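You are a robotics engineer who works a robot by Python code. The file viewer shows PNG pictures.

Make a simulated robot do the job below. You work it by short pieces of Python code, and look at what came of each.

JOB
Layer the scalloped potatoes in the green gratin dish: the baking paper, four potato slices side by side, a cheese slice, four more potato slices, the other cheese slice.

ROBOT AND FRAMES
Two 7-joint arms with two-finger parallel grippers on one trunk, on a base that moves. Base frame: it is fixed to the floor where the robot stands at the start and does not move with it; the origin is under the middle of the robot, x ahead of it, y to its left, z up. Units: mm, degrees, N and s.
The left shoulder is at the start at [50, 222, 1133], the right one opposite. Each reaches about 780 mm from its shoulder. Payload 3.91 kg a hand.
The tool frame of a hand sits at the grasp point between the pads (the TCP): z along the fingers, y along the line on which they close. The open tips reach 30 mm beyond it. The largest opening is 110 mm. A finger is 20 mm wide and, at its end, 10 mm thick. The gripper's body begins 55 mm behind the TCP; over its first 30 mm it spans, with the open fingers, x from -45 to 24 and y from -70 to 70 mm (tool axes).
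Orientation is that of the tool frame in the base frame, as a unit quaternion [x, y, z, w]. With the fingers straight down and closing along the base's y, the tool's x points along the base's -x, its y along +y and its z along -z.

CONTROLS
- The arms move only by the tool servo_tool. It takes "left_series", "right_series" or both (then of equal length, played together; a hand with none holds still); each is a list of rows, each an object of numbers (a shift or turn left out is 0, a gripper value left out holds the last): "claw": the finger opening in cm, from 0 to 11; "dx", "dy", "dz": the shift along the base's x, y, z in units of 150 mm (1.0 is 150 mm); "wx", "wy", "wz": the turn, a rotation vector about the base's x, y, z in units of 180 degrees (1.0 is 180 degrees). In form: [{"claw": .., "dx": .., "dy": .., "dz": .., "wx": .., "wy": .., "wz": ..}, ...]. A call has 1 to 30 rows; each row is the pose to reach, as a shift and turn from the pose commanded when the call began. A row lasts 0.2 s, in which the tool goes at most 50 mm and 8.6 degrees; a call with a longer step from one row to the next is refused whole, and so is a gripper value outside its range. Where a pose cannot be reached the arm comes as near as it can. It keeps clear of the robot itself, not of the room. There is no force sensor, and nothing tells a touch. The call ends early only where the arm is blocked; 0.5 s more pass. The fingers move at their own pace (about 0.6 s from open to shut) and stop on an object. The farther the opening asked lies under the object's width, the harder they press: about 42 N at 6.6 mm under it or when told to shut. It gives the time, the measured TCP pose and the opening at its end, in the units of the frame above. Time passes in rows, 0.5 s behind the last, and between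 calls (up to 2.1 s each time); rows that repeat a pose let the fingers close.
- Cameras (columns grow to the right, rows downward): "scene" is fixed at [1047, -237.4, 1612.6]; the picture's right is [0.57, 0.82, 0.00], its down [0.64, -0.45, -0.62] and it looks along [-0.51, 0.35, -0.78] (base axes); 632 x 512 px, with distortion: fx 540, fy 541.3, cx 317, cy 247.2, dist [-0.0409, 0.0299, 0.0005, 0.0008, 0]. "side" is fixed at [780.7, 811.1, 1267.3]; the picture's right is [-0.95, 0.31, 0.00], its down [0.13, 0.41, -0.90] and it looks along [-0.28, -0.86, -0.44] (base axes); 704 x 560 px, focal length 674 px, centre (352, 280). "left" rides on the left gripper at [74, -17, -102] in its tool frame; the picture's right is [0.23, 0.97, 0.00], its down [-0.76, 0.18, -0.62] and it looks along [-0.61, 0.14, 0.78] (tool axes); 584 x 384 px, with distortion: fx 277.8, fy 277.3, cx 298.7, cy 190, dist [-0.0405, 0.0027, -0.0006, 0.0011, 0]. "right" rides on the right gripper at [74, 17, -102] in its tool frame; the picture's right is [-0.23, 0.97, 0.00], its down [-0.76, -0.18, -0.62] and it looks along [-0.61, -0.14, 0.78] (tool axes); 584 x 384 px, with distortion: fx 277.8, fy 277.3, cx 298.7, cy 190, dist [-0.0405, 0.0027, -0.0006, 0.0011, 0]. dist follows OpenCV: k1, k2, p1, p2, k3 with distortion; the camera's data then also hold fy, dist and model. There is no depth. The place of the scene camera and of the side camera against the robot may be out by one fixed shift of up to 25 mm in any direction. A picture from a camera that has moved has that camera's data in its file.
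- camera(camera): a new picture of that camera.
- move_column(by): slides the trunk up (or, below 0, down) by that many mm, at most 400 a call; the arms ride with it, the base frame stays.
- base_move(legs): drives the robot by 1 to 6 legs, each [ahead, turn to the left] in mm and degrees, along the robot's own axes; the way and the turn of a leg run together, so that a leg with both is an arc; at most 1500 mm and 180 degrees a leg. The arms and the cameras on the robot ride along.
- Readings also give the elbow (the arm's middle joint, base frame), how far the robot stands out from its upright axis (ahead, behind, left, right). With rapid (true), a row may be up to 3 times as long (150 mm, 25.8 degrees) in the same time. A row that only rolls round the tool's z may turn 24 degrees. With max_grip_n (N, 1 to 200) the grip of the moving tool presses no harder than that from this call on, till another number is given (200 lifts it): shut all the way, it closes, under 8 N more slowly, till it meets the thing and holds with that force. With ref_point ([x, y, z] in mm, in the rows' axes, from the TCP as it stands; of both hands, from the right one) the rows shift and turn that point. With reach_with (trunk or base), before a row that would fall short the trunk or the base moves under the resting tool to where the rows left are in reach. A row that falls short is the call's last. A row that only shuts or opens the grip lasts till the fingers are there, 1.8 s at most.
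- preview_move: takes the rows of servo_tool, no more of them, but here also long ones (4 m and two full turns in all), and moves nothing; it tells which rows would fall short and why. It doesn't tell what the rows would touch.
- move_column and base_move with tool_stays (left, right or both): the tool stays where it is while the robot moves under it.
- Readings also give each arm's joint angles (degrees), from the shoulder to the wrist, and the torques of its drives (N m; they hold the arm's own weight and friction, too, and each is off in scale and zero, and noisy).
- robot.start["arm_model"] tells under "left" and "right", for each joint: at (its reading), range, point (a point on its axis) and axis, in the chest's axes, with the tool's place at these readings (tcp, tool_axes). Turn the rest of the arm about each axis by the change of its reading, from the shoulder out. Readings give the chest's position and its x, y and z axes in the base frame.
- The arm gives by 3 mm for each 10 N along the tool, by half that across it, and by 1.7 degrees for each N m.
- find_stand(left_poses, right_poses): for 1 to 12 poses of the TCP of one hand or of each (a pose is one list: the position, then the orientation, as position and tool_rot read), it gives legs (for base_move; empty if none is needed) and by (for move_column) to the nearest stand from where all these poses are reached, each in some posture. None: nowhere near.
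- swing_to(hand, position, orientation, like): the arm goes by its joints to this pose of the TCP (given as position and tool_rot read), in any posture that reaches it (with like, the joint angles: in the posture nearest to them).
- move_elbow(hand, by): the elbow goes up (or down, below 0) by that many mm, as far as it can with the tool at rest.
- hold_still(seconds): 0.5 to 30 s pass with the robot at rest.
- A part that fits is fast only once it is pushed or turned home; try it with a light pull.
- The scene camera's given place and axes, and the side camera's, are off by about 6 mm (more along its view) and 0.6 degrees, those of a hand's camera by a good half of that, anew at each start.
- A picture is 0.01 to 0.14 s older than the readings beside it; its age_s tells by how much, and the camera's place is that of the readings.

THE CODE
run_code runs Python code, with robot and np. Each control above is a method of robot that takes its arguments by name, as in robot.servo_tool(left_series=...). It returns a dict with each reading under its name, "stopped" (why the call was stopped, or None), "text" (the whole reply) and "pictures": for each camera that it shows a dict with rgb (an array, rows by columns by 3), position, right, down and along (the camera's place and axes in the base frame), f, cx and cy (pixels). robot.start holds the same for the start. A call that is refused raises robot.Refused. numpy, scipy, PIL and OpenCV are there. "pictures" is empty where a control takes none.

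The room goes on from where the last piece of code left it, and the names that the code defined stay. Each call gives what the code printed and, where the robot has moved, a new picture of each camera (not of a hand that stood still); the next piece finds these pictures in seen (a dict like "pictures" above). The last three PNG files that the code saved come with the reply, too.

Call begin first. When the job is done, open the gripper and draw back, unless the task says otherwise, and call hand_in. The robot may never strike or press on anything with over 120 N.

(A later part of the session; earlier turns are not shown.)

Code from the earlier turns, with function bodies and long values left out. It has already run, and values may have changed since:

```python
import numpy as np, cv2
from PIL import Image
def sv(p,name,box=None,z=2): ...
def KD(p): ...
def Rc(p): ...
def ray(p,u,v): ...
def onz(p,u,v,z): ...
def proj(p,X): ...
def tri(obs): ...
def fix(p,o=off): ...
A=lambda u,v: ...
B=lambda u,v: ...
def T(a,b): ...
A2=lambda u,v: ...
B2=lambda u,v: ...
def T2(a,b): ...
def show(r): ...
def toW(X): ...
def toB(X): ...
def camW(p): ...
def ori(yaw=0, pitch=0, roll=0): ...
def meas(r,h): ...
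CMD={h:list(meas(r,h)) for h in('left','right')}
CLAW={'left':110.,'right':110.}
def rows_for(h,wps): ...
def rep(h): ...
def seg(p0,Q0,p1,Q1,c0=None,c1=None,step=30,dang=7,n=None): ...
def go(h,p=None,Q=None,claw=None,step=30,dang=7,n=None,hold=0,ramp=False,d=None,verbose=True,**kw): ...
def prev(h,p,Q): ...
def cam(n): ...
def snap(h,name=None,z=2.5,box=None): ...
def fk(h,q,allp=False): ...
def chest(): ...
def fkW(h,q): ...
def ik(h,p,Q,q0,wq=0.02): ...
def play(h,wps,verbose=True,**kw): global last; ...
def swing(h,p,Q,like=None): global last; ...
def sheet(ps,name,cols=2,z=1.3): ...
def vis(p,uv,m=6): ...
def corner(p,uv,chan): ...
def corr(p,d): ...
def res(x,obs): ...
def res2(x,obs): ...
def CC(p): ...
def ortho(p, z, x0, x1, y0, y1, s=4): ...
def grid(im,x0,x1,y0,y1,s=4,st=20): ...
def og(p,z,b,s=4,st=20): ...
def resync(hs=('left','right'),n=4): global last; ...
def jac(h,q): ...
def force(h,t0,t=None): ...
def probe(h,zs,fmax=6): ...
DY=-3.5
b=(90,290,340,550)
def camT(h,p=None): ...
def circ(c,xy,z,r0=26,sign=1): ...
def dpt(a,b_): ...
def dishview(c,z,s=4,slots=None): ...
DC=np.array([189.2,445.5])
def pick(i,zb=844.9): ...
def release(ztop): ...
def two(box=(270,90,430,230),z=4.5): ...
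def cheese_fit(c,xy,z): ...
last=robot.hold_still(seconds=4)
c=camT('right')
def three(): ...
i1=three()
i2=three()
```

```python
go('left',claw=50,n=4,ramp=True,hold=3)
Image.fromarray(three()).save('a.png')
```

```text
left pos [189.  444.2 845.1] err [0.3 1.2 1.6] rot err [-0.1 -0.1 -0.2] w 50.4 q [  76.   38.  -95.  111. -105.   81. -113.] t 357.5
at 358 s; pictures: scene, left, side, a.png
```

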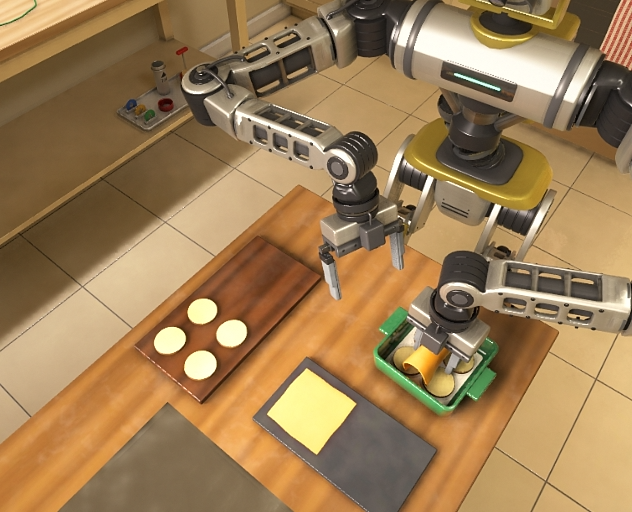

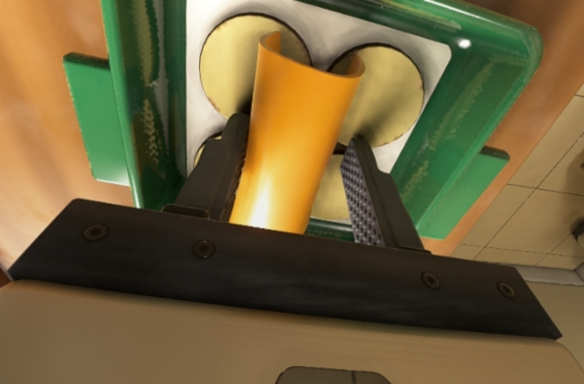

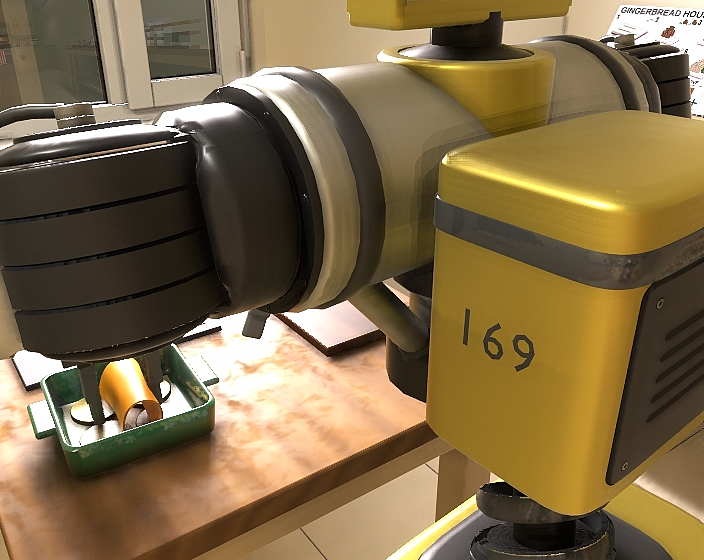

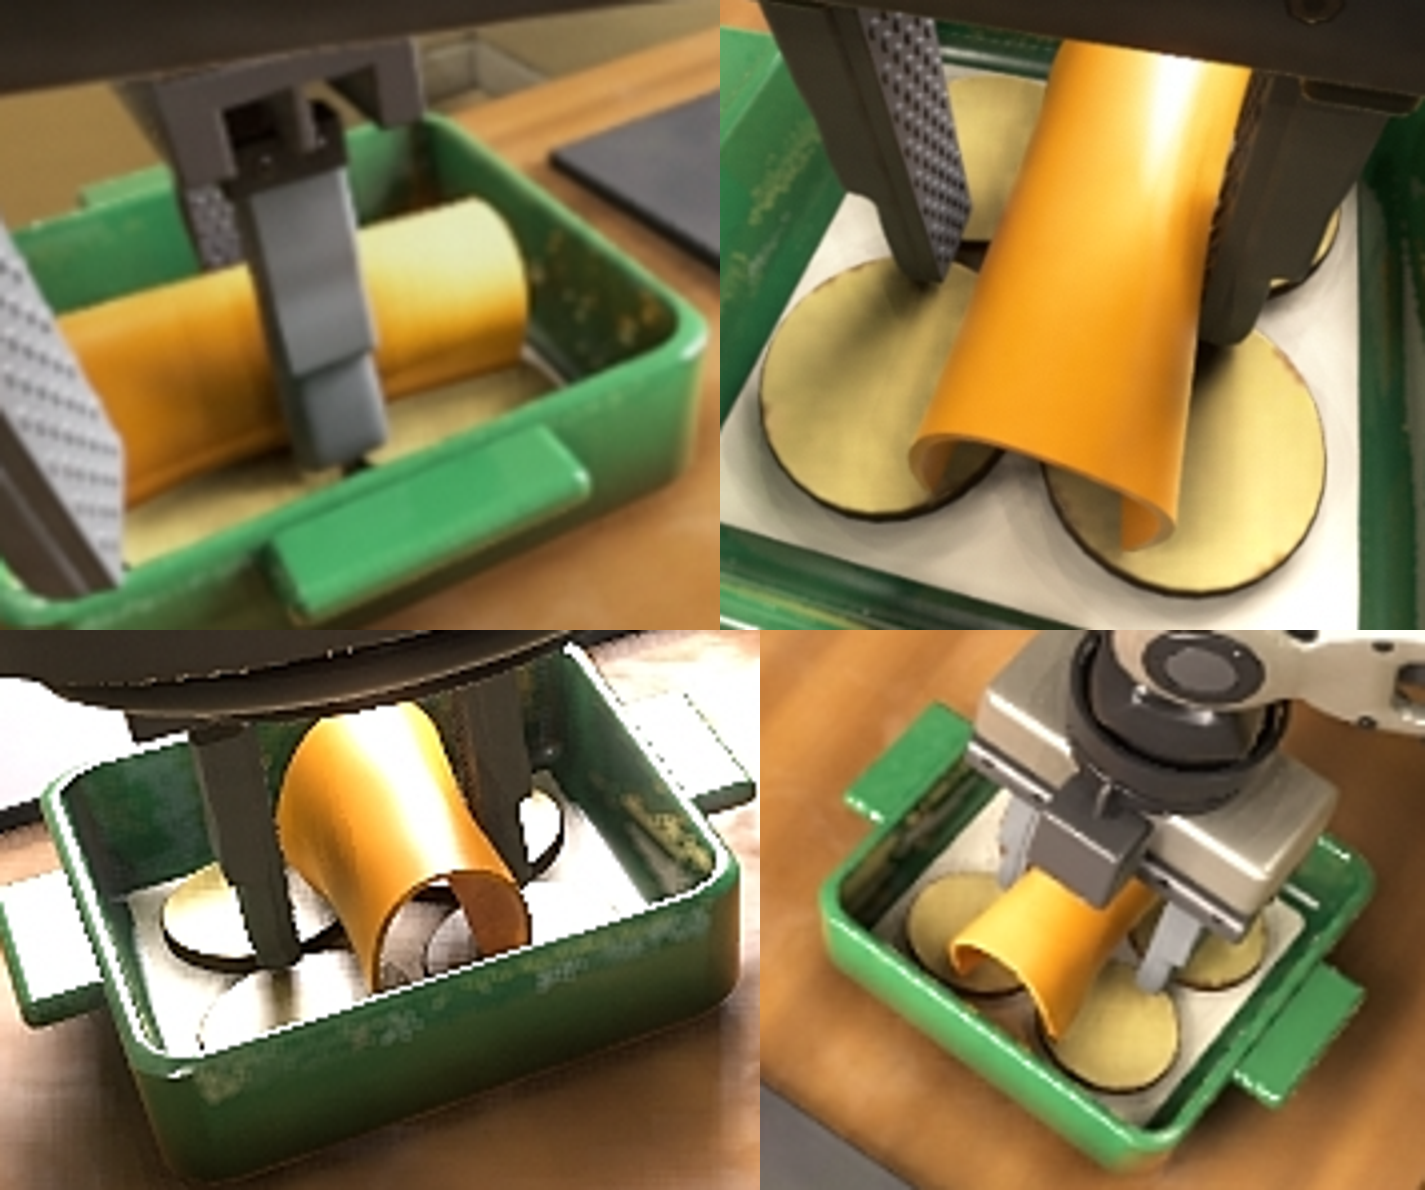

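```python
go('left',claw=40,n=2,ramp=True,hold=1,verbose=False)
go('left',[188.7,443,856],step=3,verbose=False)
go('left',claw=13,n=7,ramp=True,hold=1)
i1=three()
go('left',[188.7,443,874],step=3,hold=1)
i2=three()
Image.fromarray(i1).save('a.png');Image.fromarray(i2).save('b.png')
```

```text
left pos [189.5 443.2 856.5] err [0.8 0.2 0.5] rot err [-0.3 -0.  -0.1] w 11.7 q [  77.   38.  -94.  112. -104.   83. -113.] t 363.9
left pos [189.  443.1 875. ] err [0.3 0.1 1. ] rot err [-0.2  0.  -0.2] w 11.9 q [  79.   38.  -93.  113. -102.   85. -113.] t 365.8
at 367 s; pictures: scene, left, side, a.png, b.png
```

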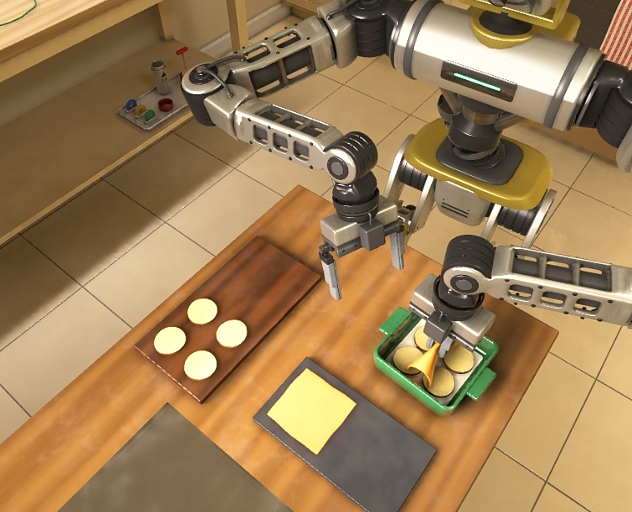

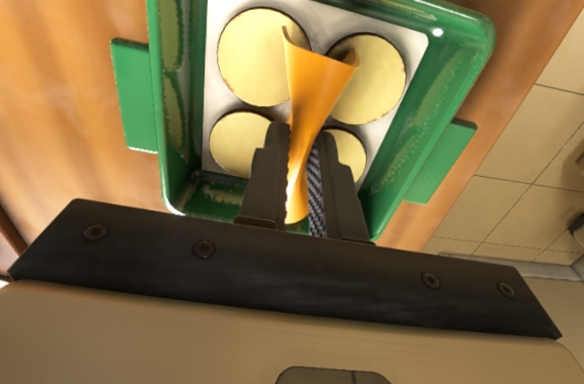

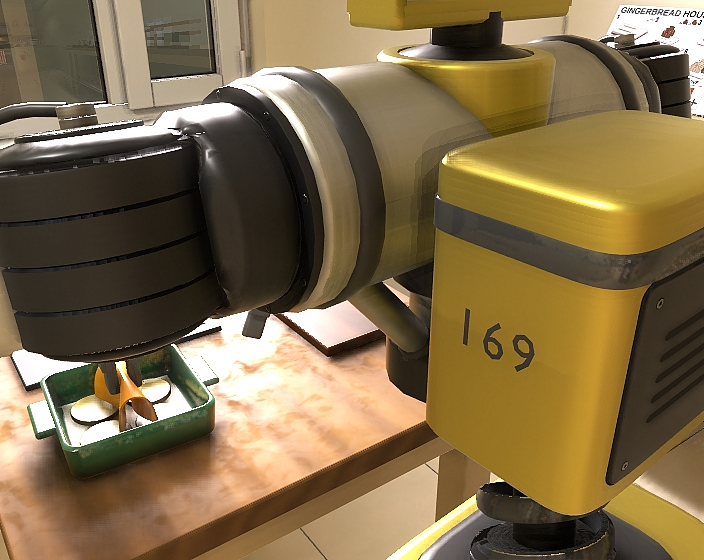

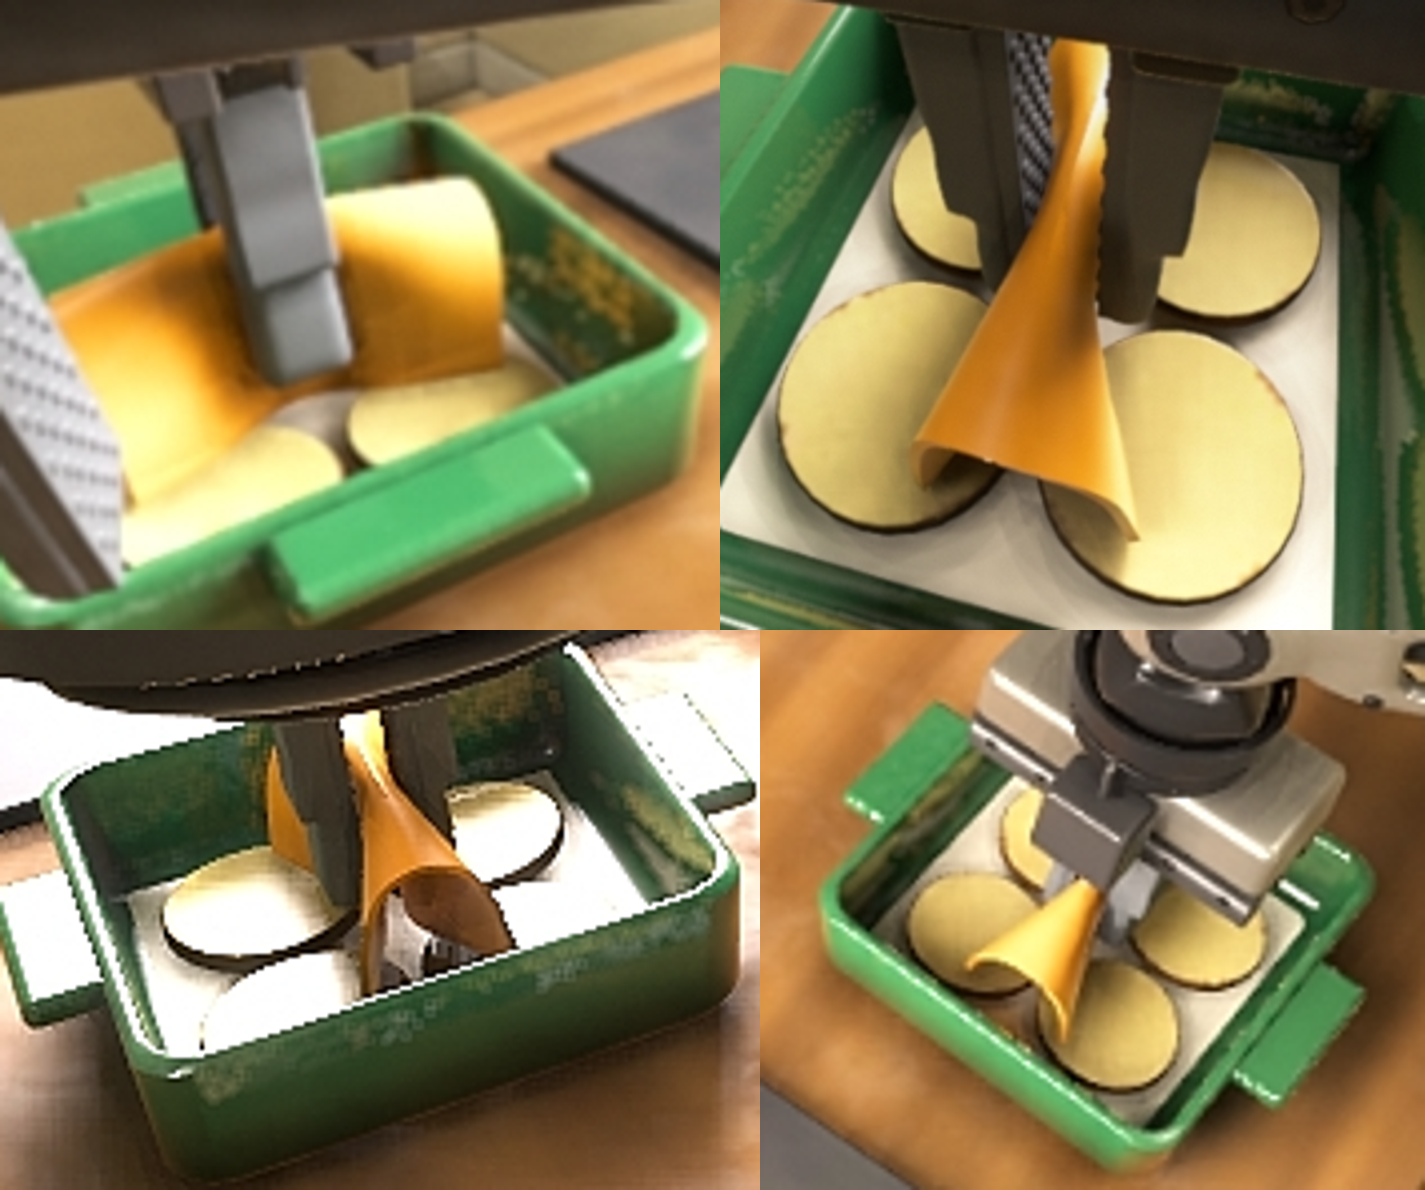

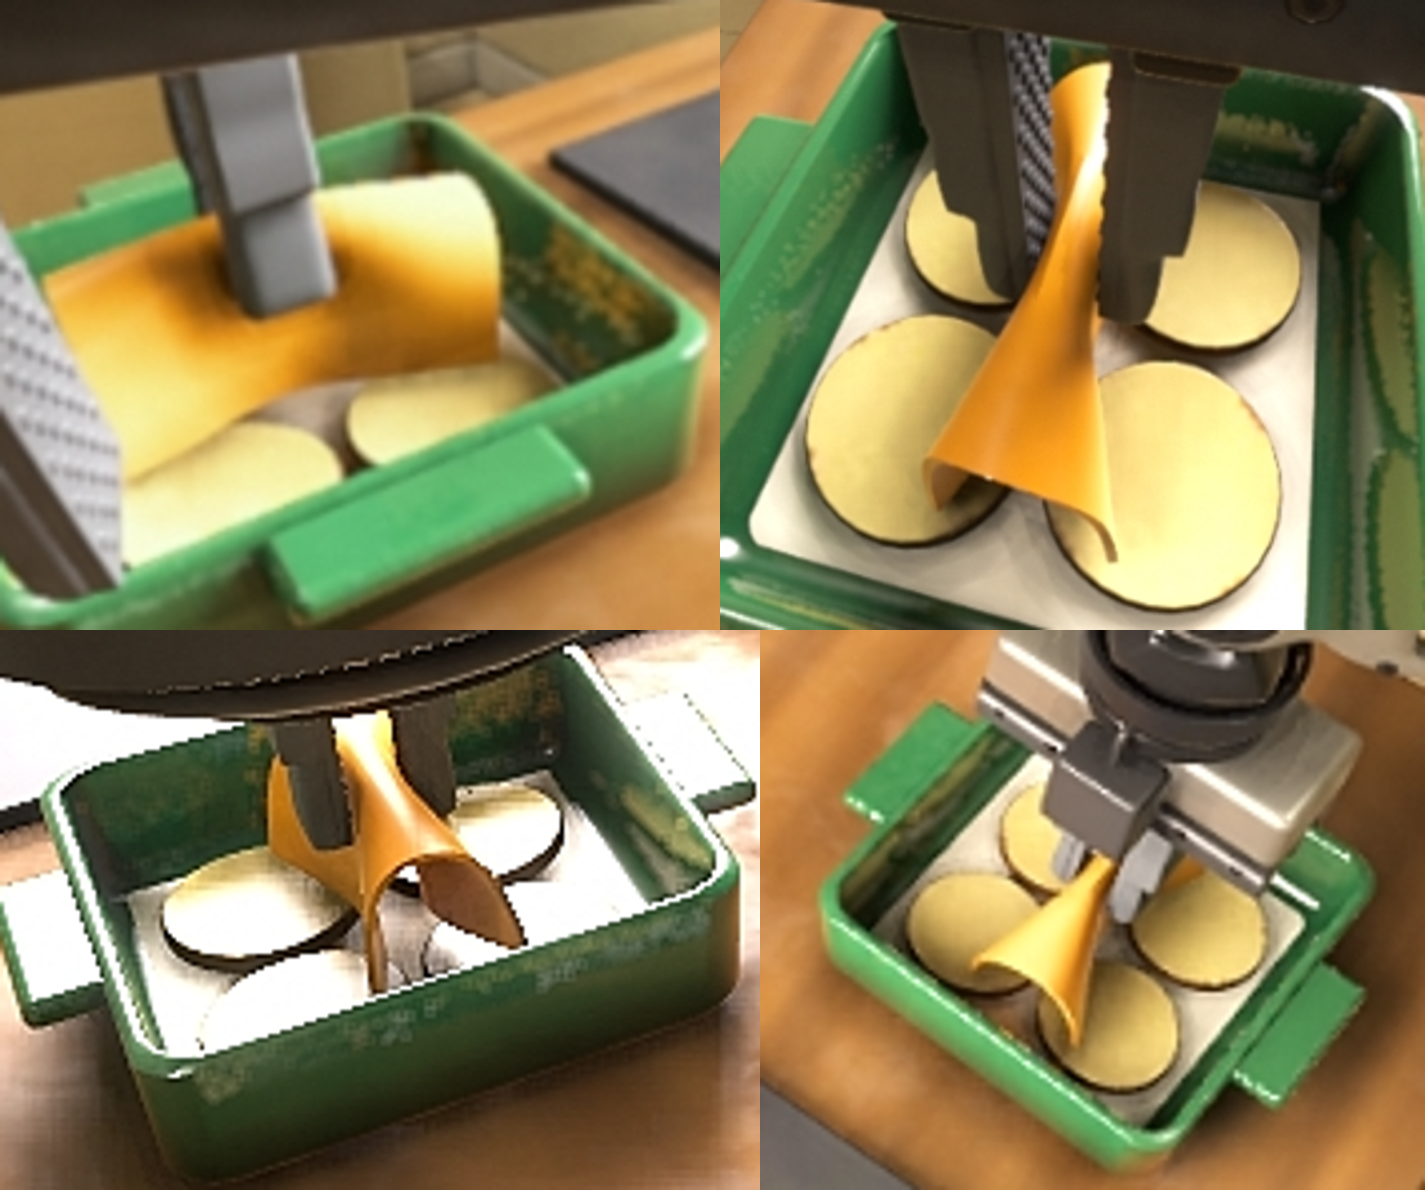

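```python
go('left',[188.7,443,871],step=3,verbose=False)
go('left',claw=6,n=1,hold=2)
i1=three()
go('left',[188.7,443,883],step=2,hold=1)
i2=three()
Image.fromarray(i1).save('a.png');Image.fromarray(i2).save('b.png')
```

```text
left pos [189.2 443.9 872.1] err [0.5 0.9 1.1] rot err [-0.2  0.  -0.2] w 5.5 q [  79.   38.  -93.  113. -102.   84. -113.] t 370.3
left pos [190.1 443.5 883.6] err [1.4 0.5 0.6] rot err [-0.3 -0.  -0.2] w 5.5 q [  80.   38.  -92.  114. -101.   86. -113.] t 372.0
at 372 s; pictures: scene, left, side, a.png, b.png
```

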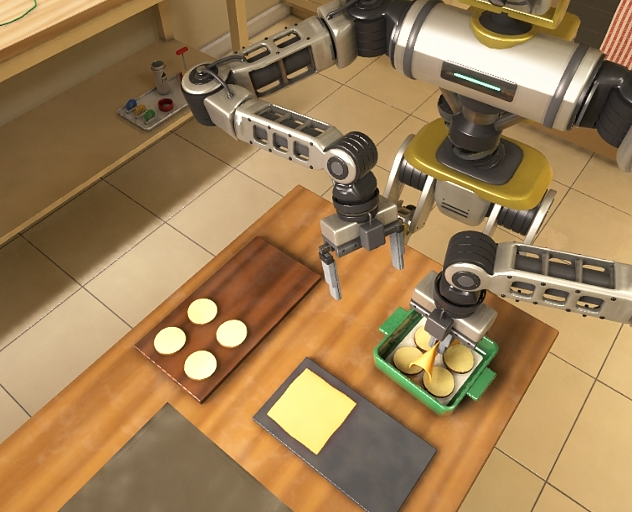

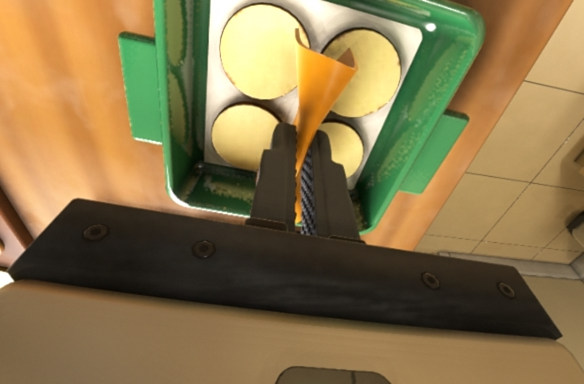

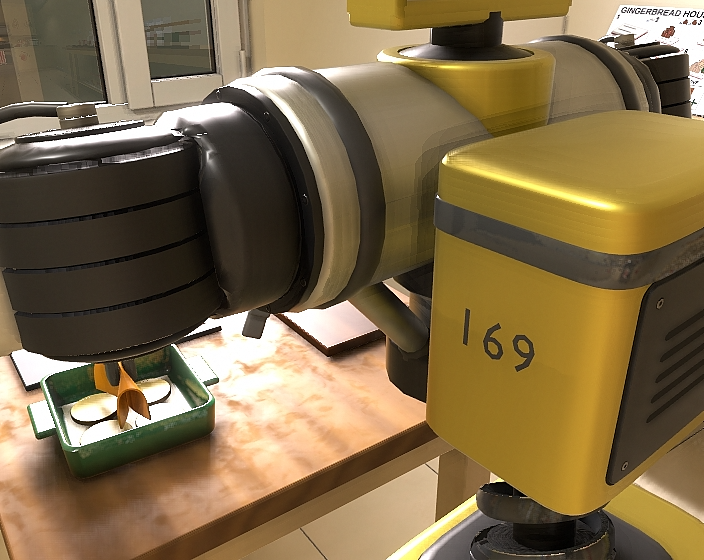

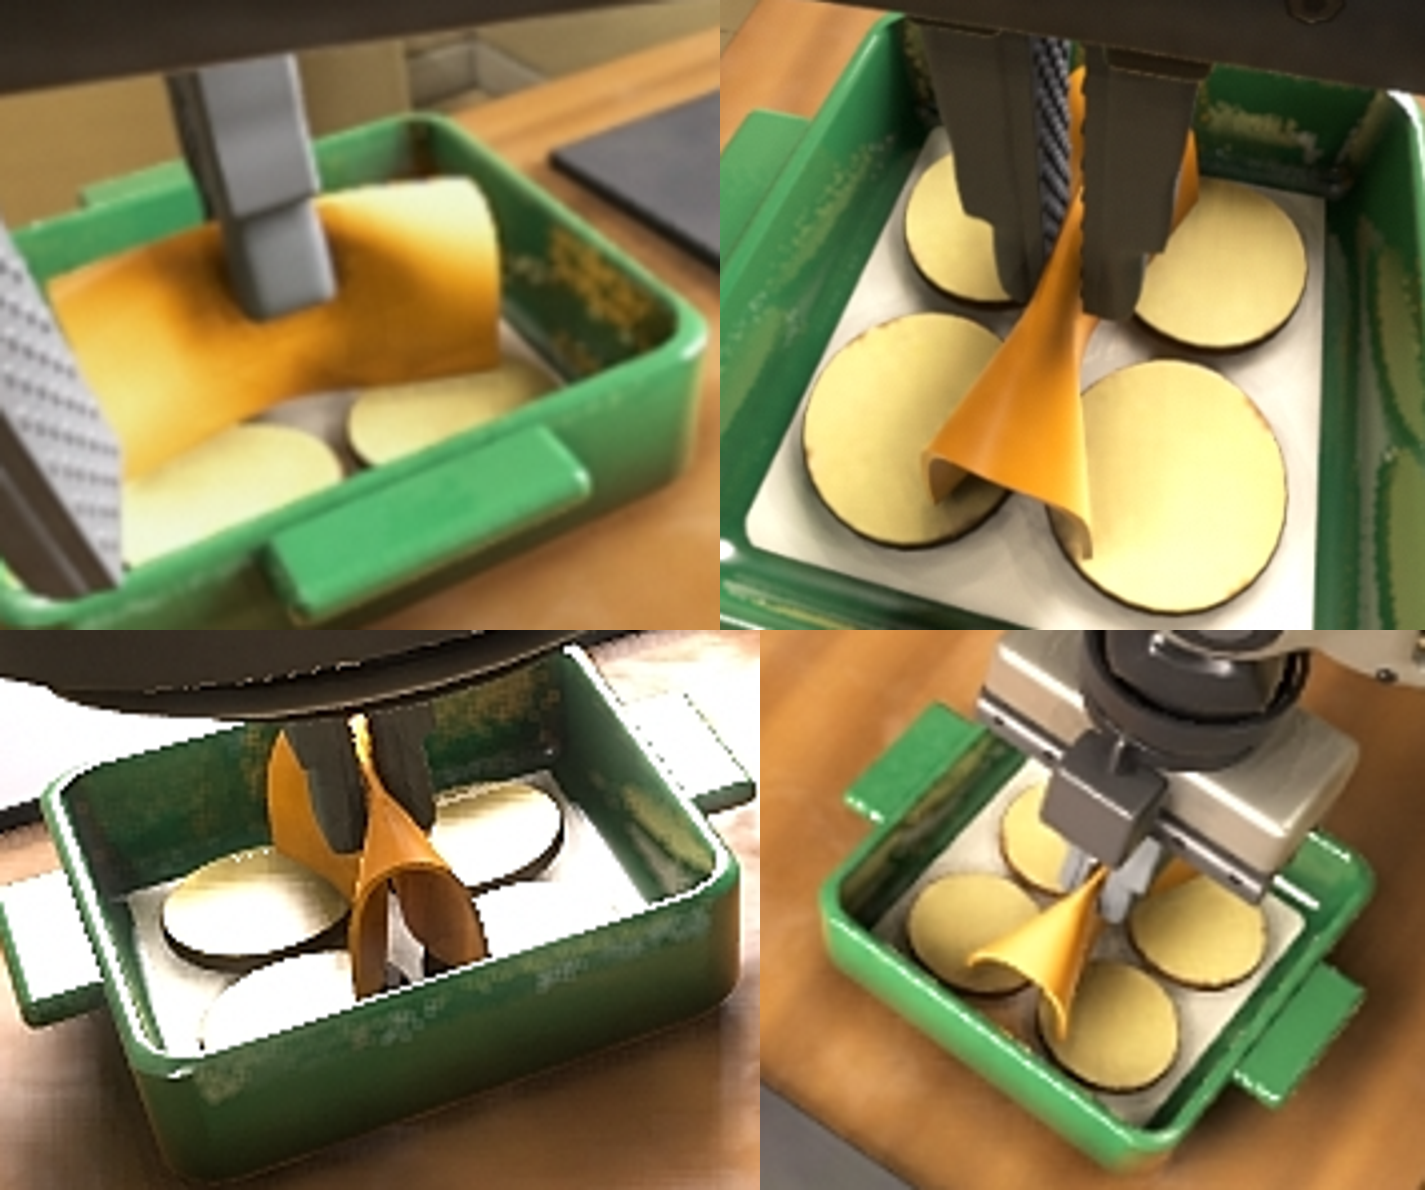

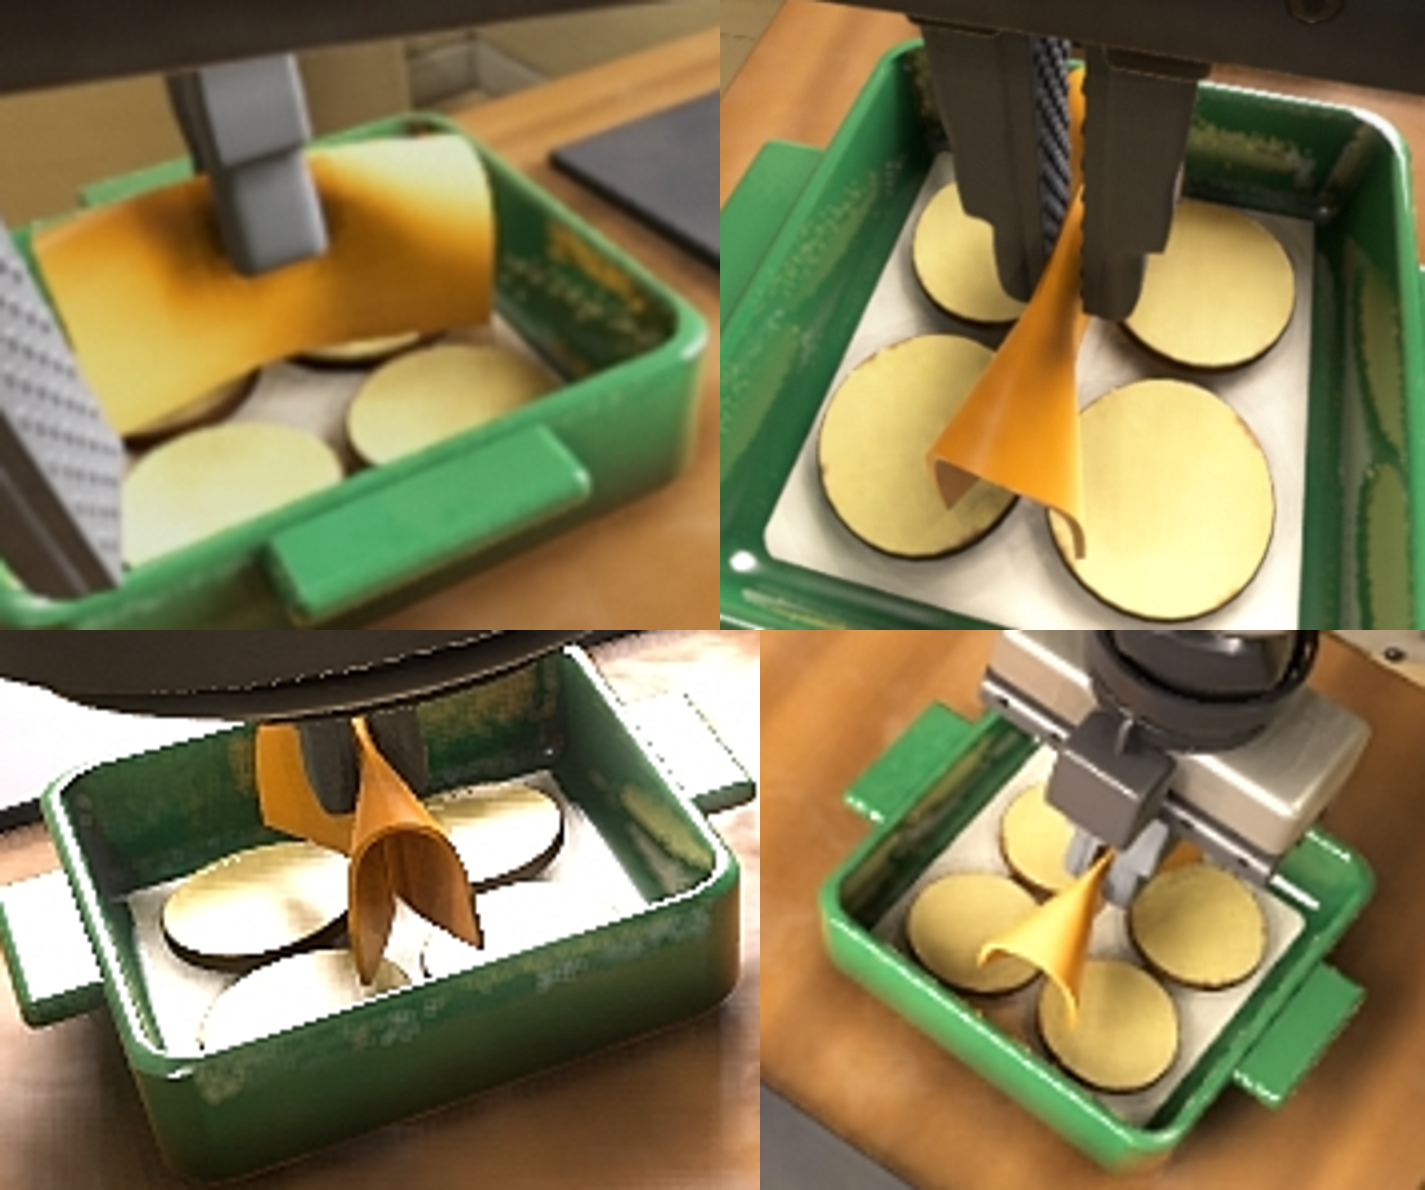

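```python
go('left',[188.7,443.5,891],step=3,hold=2,verbose=False)
go('left',claw=105,n=1,hold=5)
Image.fromarray(three()).save('a.png')
```

```text
left pos [190.6 443.8 890.7] err [ 1.9  0.3 -0.3] rot err [-0.2  0.  -0.2] w 104.7 q [  81.   39.  -91.  114. -100.   86. -113.] t 375.3
at 375 s; pictures: scene, left, side, a.png
```

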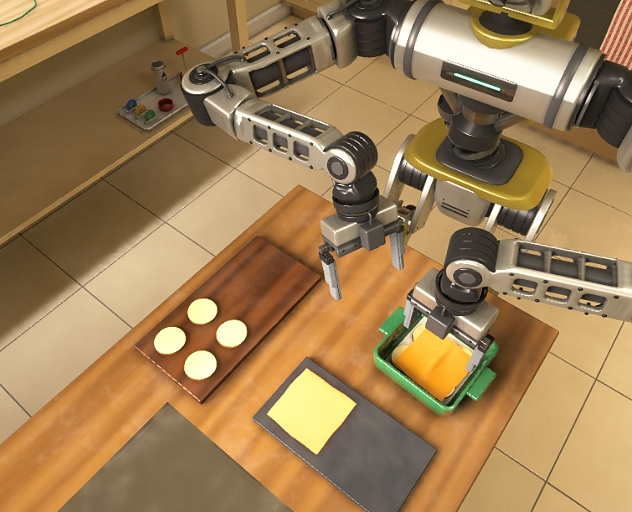

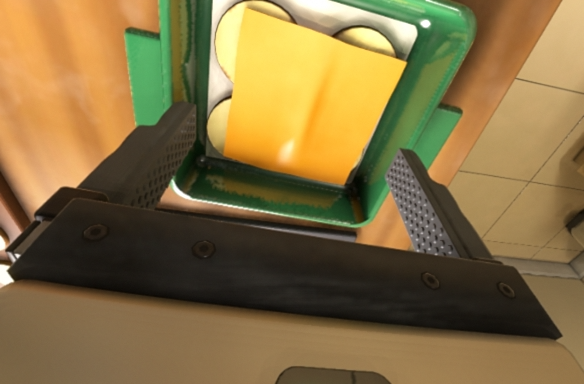

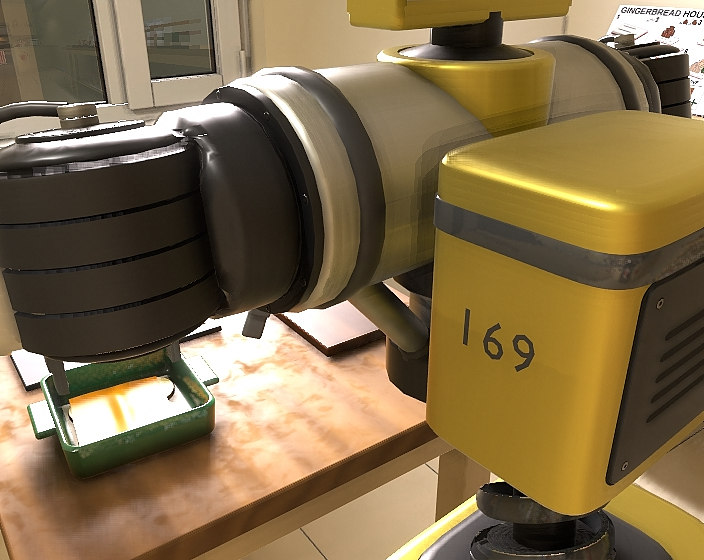

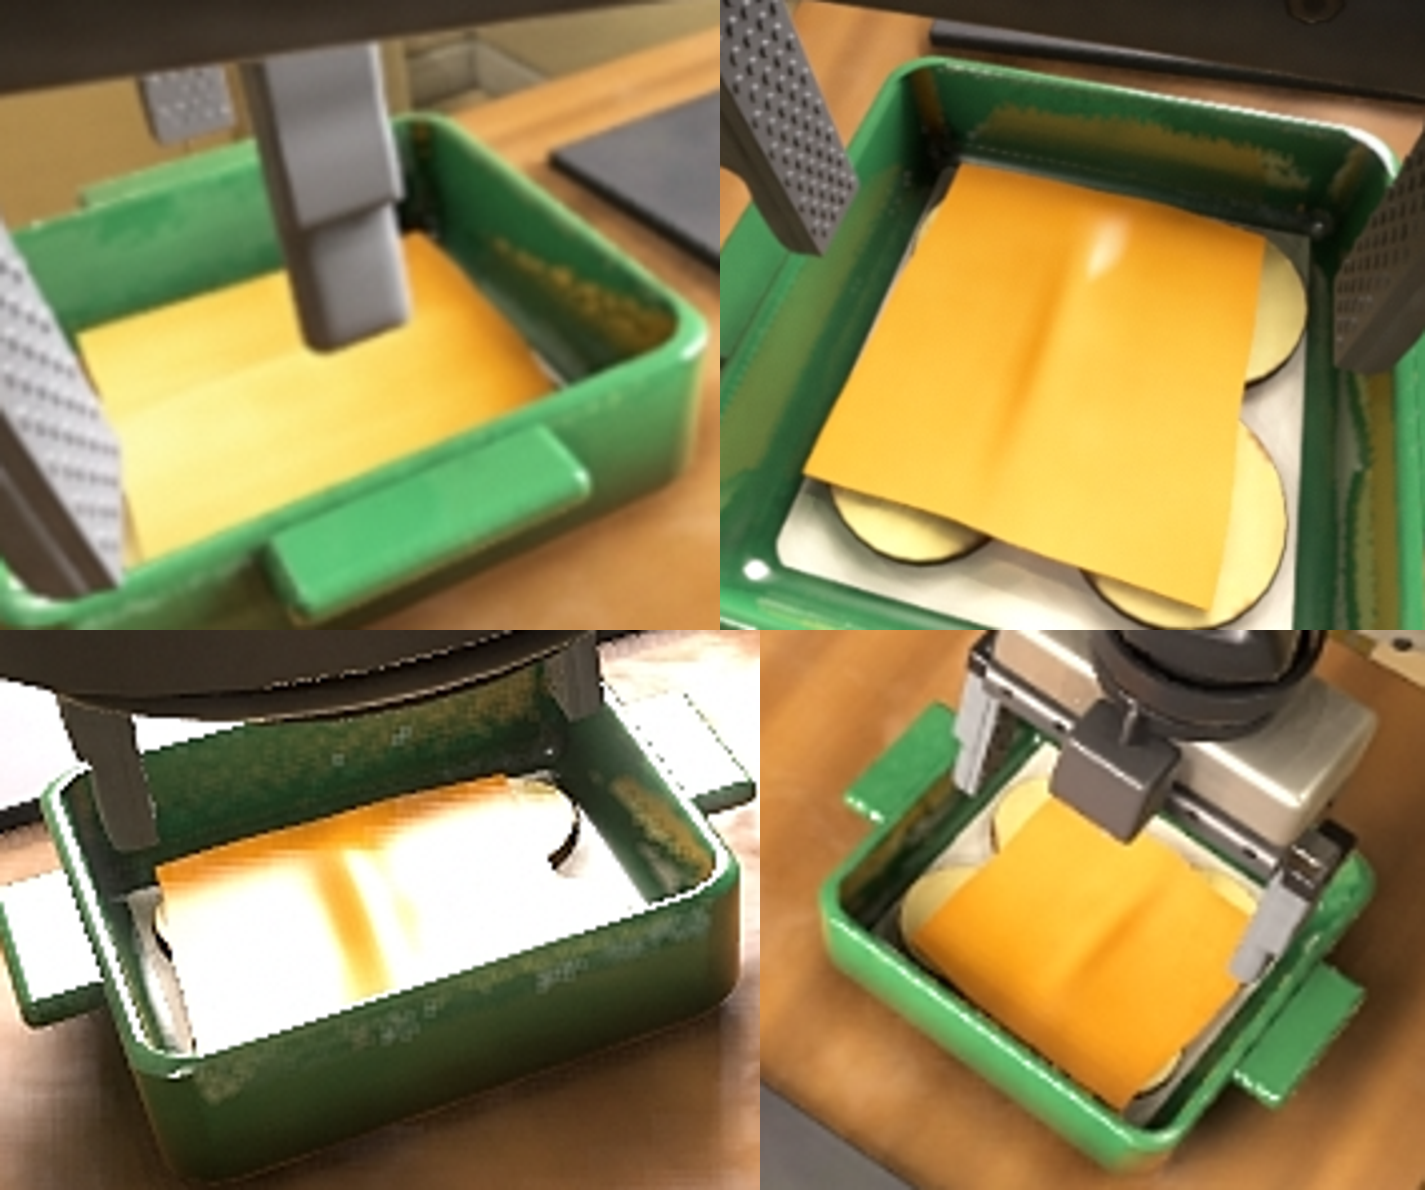

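```python
go('right',[200,230,960],ori(30,10),step=25,verbose=False)
go('left',[172,450,935],step=15,claw=110,hold=1)
c=camT('left');DC0=DC.copy();DC=np.array([188.7,443.5])
def sq(im,s=4,hw=50):
    px=lambda P_:(int(round((b[3]-P_[1])*s)),int(round((b[1]-P_[0])*s)))
    cv2.polylines(im,[np.array([px(dpt(i*hw,j*hw)) for i,j in((1,1),(1,-1),(-1,-1),(-1,1))])],True,(0,0,0),1);return im
Image.fromarray(np.hstack([sq(dishview(c,813,3.5,27.5),3.5),dishview(c,841.5,3.5)])).save('a.png')
DC=DC0
```

```text
left pos [171.5 450.3 935.4] err [-0.5  0.3  0.4] rot err [-0.3 -0.  -0.1] w 109.9 q [  87.   42.  -90.  120.  -93.   90. -111.] t 378.2
at 378 s; pictures: scene, right, left, side, a.png
```

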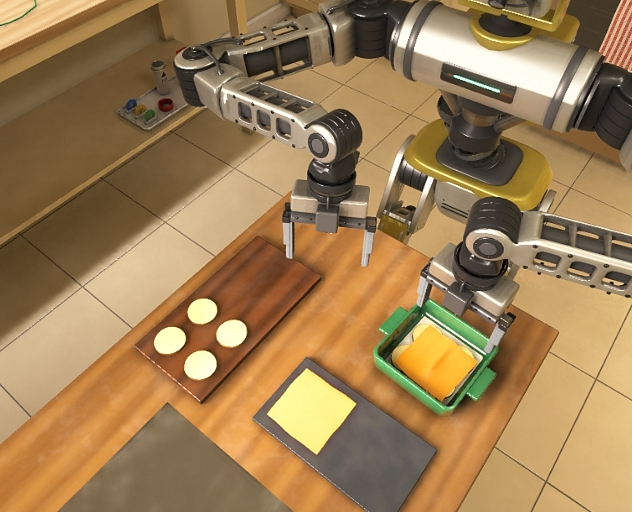

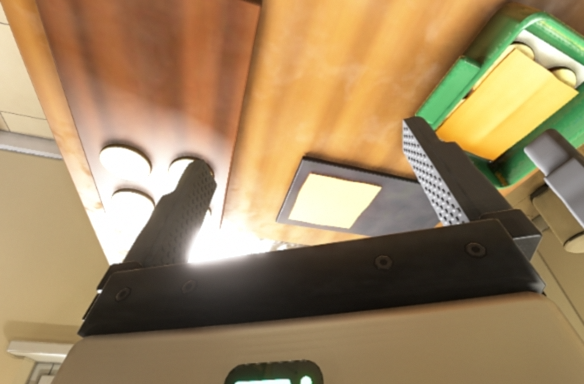

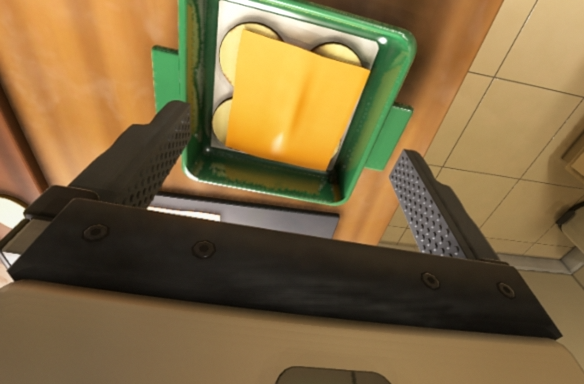

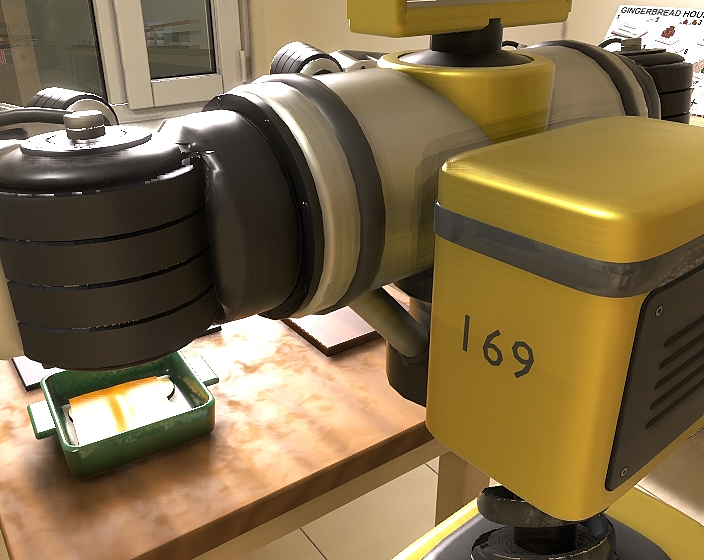

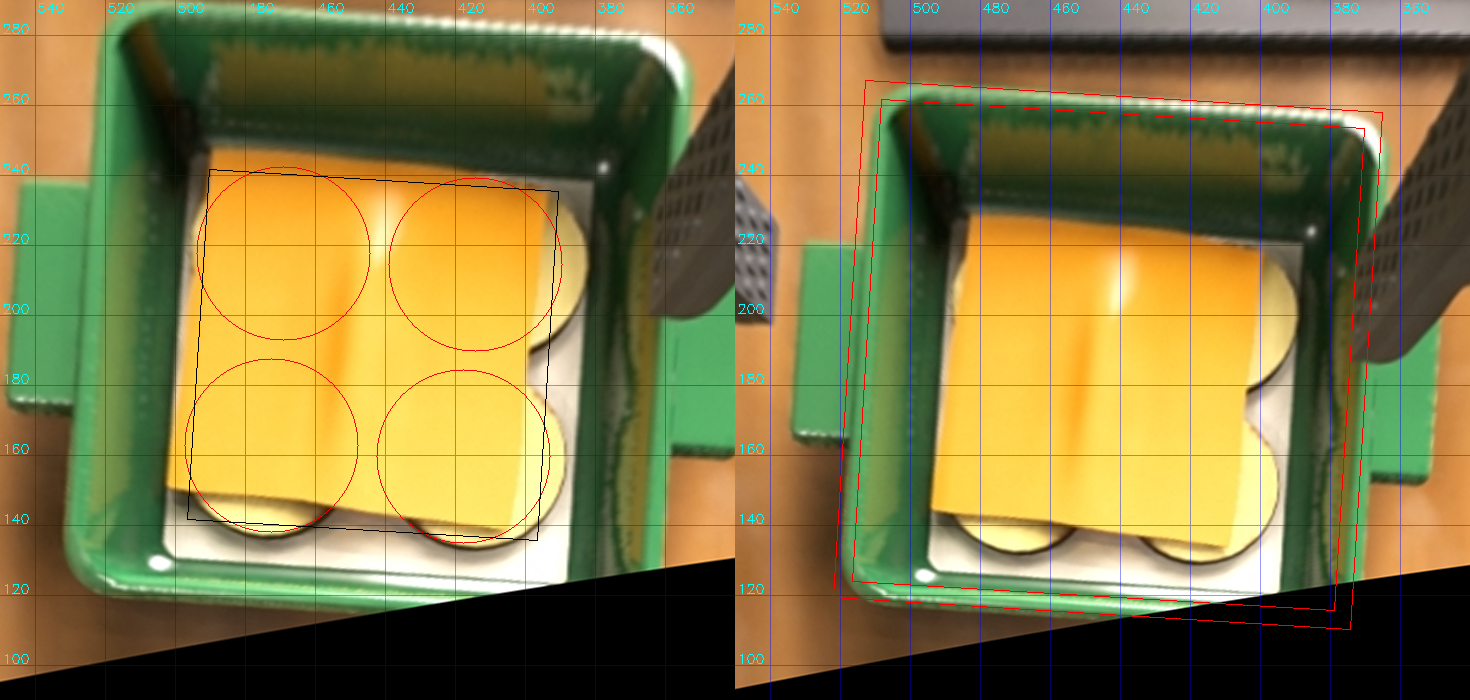

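```python
DC=np.array([188.7,443.0])
go('left',[*dpt(0,66.5+25),905],claw=50,step=20,hold=2,verbose=False)
go('left',[*dpt(0,66.5+25),874],step=8,hold=1)
c=camT('left')
def fing(im,h,s=4,bb=None):
    bb=b if bb is None else bb
    px=lambda P_:(int(round((bb[3]-P_[1])*s)),int(round((bb[1]-P_[0])*s)));w=CLAW[h]/2
    for sg in(1,-1):
        q=CMD[h][0]+CMD[h][1].apply([[10,sg*w,30],[10,sg*(w+10),30],[-10,sg*(w+10),30],[-10,sg*w,30]])
        cv2.polylines(im,[np.array([px(x) for x in q])],True,(255,0,255),1)
    return im
Image.fromarray(np.hstack([fing(dishview(c,841.5,3.5),'left',3.5),fing(sq(dishview(c,813,3.5,27.5),3.5),'left',3.5)])).save('a.png')
```

```text
left pos [194.3 533.7 875.2] err [-0.  -0.6  1.2] rot err [-0.3 -0.  -0.1] w 49.9 q [  80.   53.  -93.  114. -100.   82. -127.] t 380.8
at 381 s; pictures: scene, left, side, a.png
```

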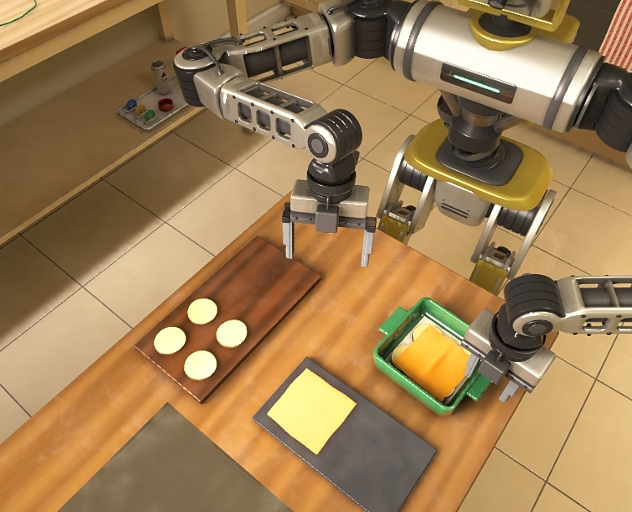

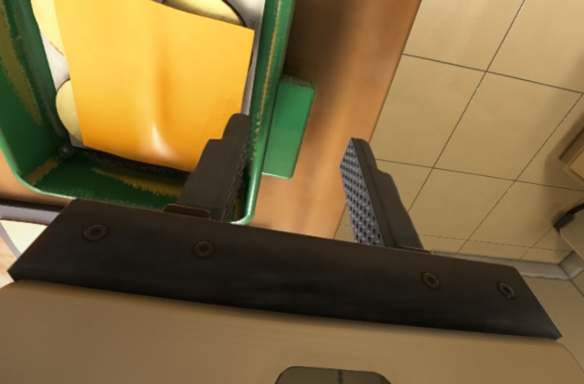

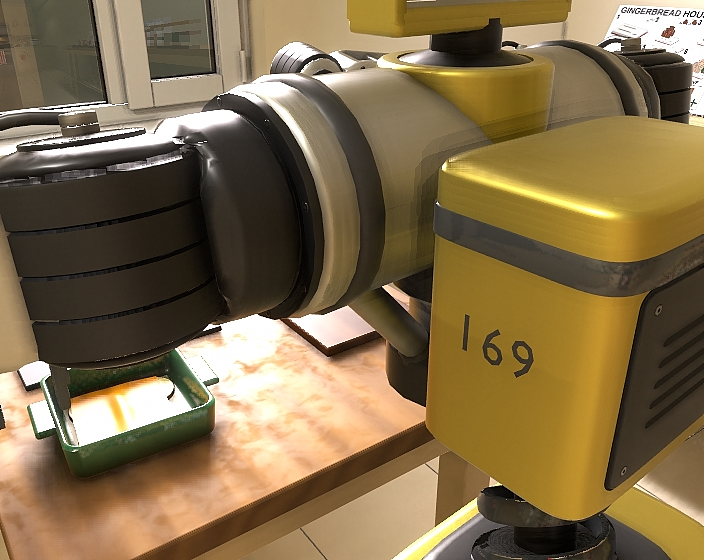

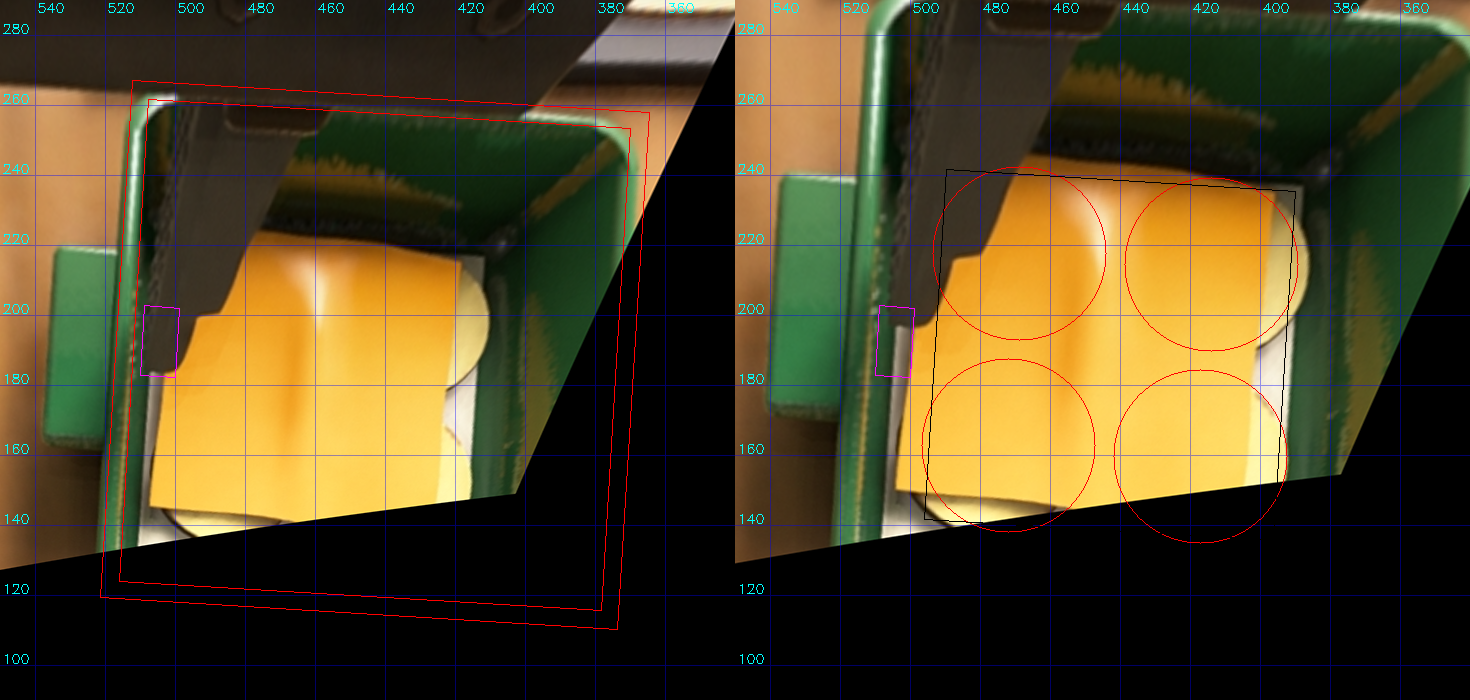

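```python
go('left',[*dpt(2,67.6+25),868],step=3,verbose=False);t0=np.array(last['left_joint torques'])
go('left',[*dpt(2,67.3+25),848],step=4,verbose=False);print(force('left',t0))
go('left',[*dpt(2,67.3+25),839.5],step=2);print(force('left',t0))
c=camT('left');i1=fing(sq(dishview(c,813,3.5,27.5),3.5),'left',3.5)
go('left',[*dpt(2,58.5+25),839.5],step=1.2,hold=1);print(force('left',t0))
c=camT('left');i2=fing(sq(dishview(c,813,3.5,27.5),3.5),'left',3.5)
Image.fromarray(np.hstack([i1,i2])).save('a.png')
```

```text
[ 0.5 -0.5 -0.8]
left pos [196.6 534.7 839.9] err [ 0.3 -0.3  0.4] rot err [-0.2  0.  -0.2] w 49.9 q [  76.   52.  -95.  111. -104.   78. -128.] t 384.5
[ 3.5 -3.3 -1.7]
left pos [196.4 527.7 839.3] err [ 0.6  1.4 -0.2] rot err [-0.3 -0.  -0.1] w 50.0 q [  76.   51.  -95.  111. -104.   79. -126.] t 386.4
[ 1.2 -0.7 -2. ]
at 386 s; pictures: scene, left, side, a.png
```

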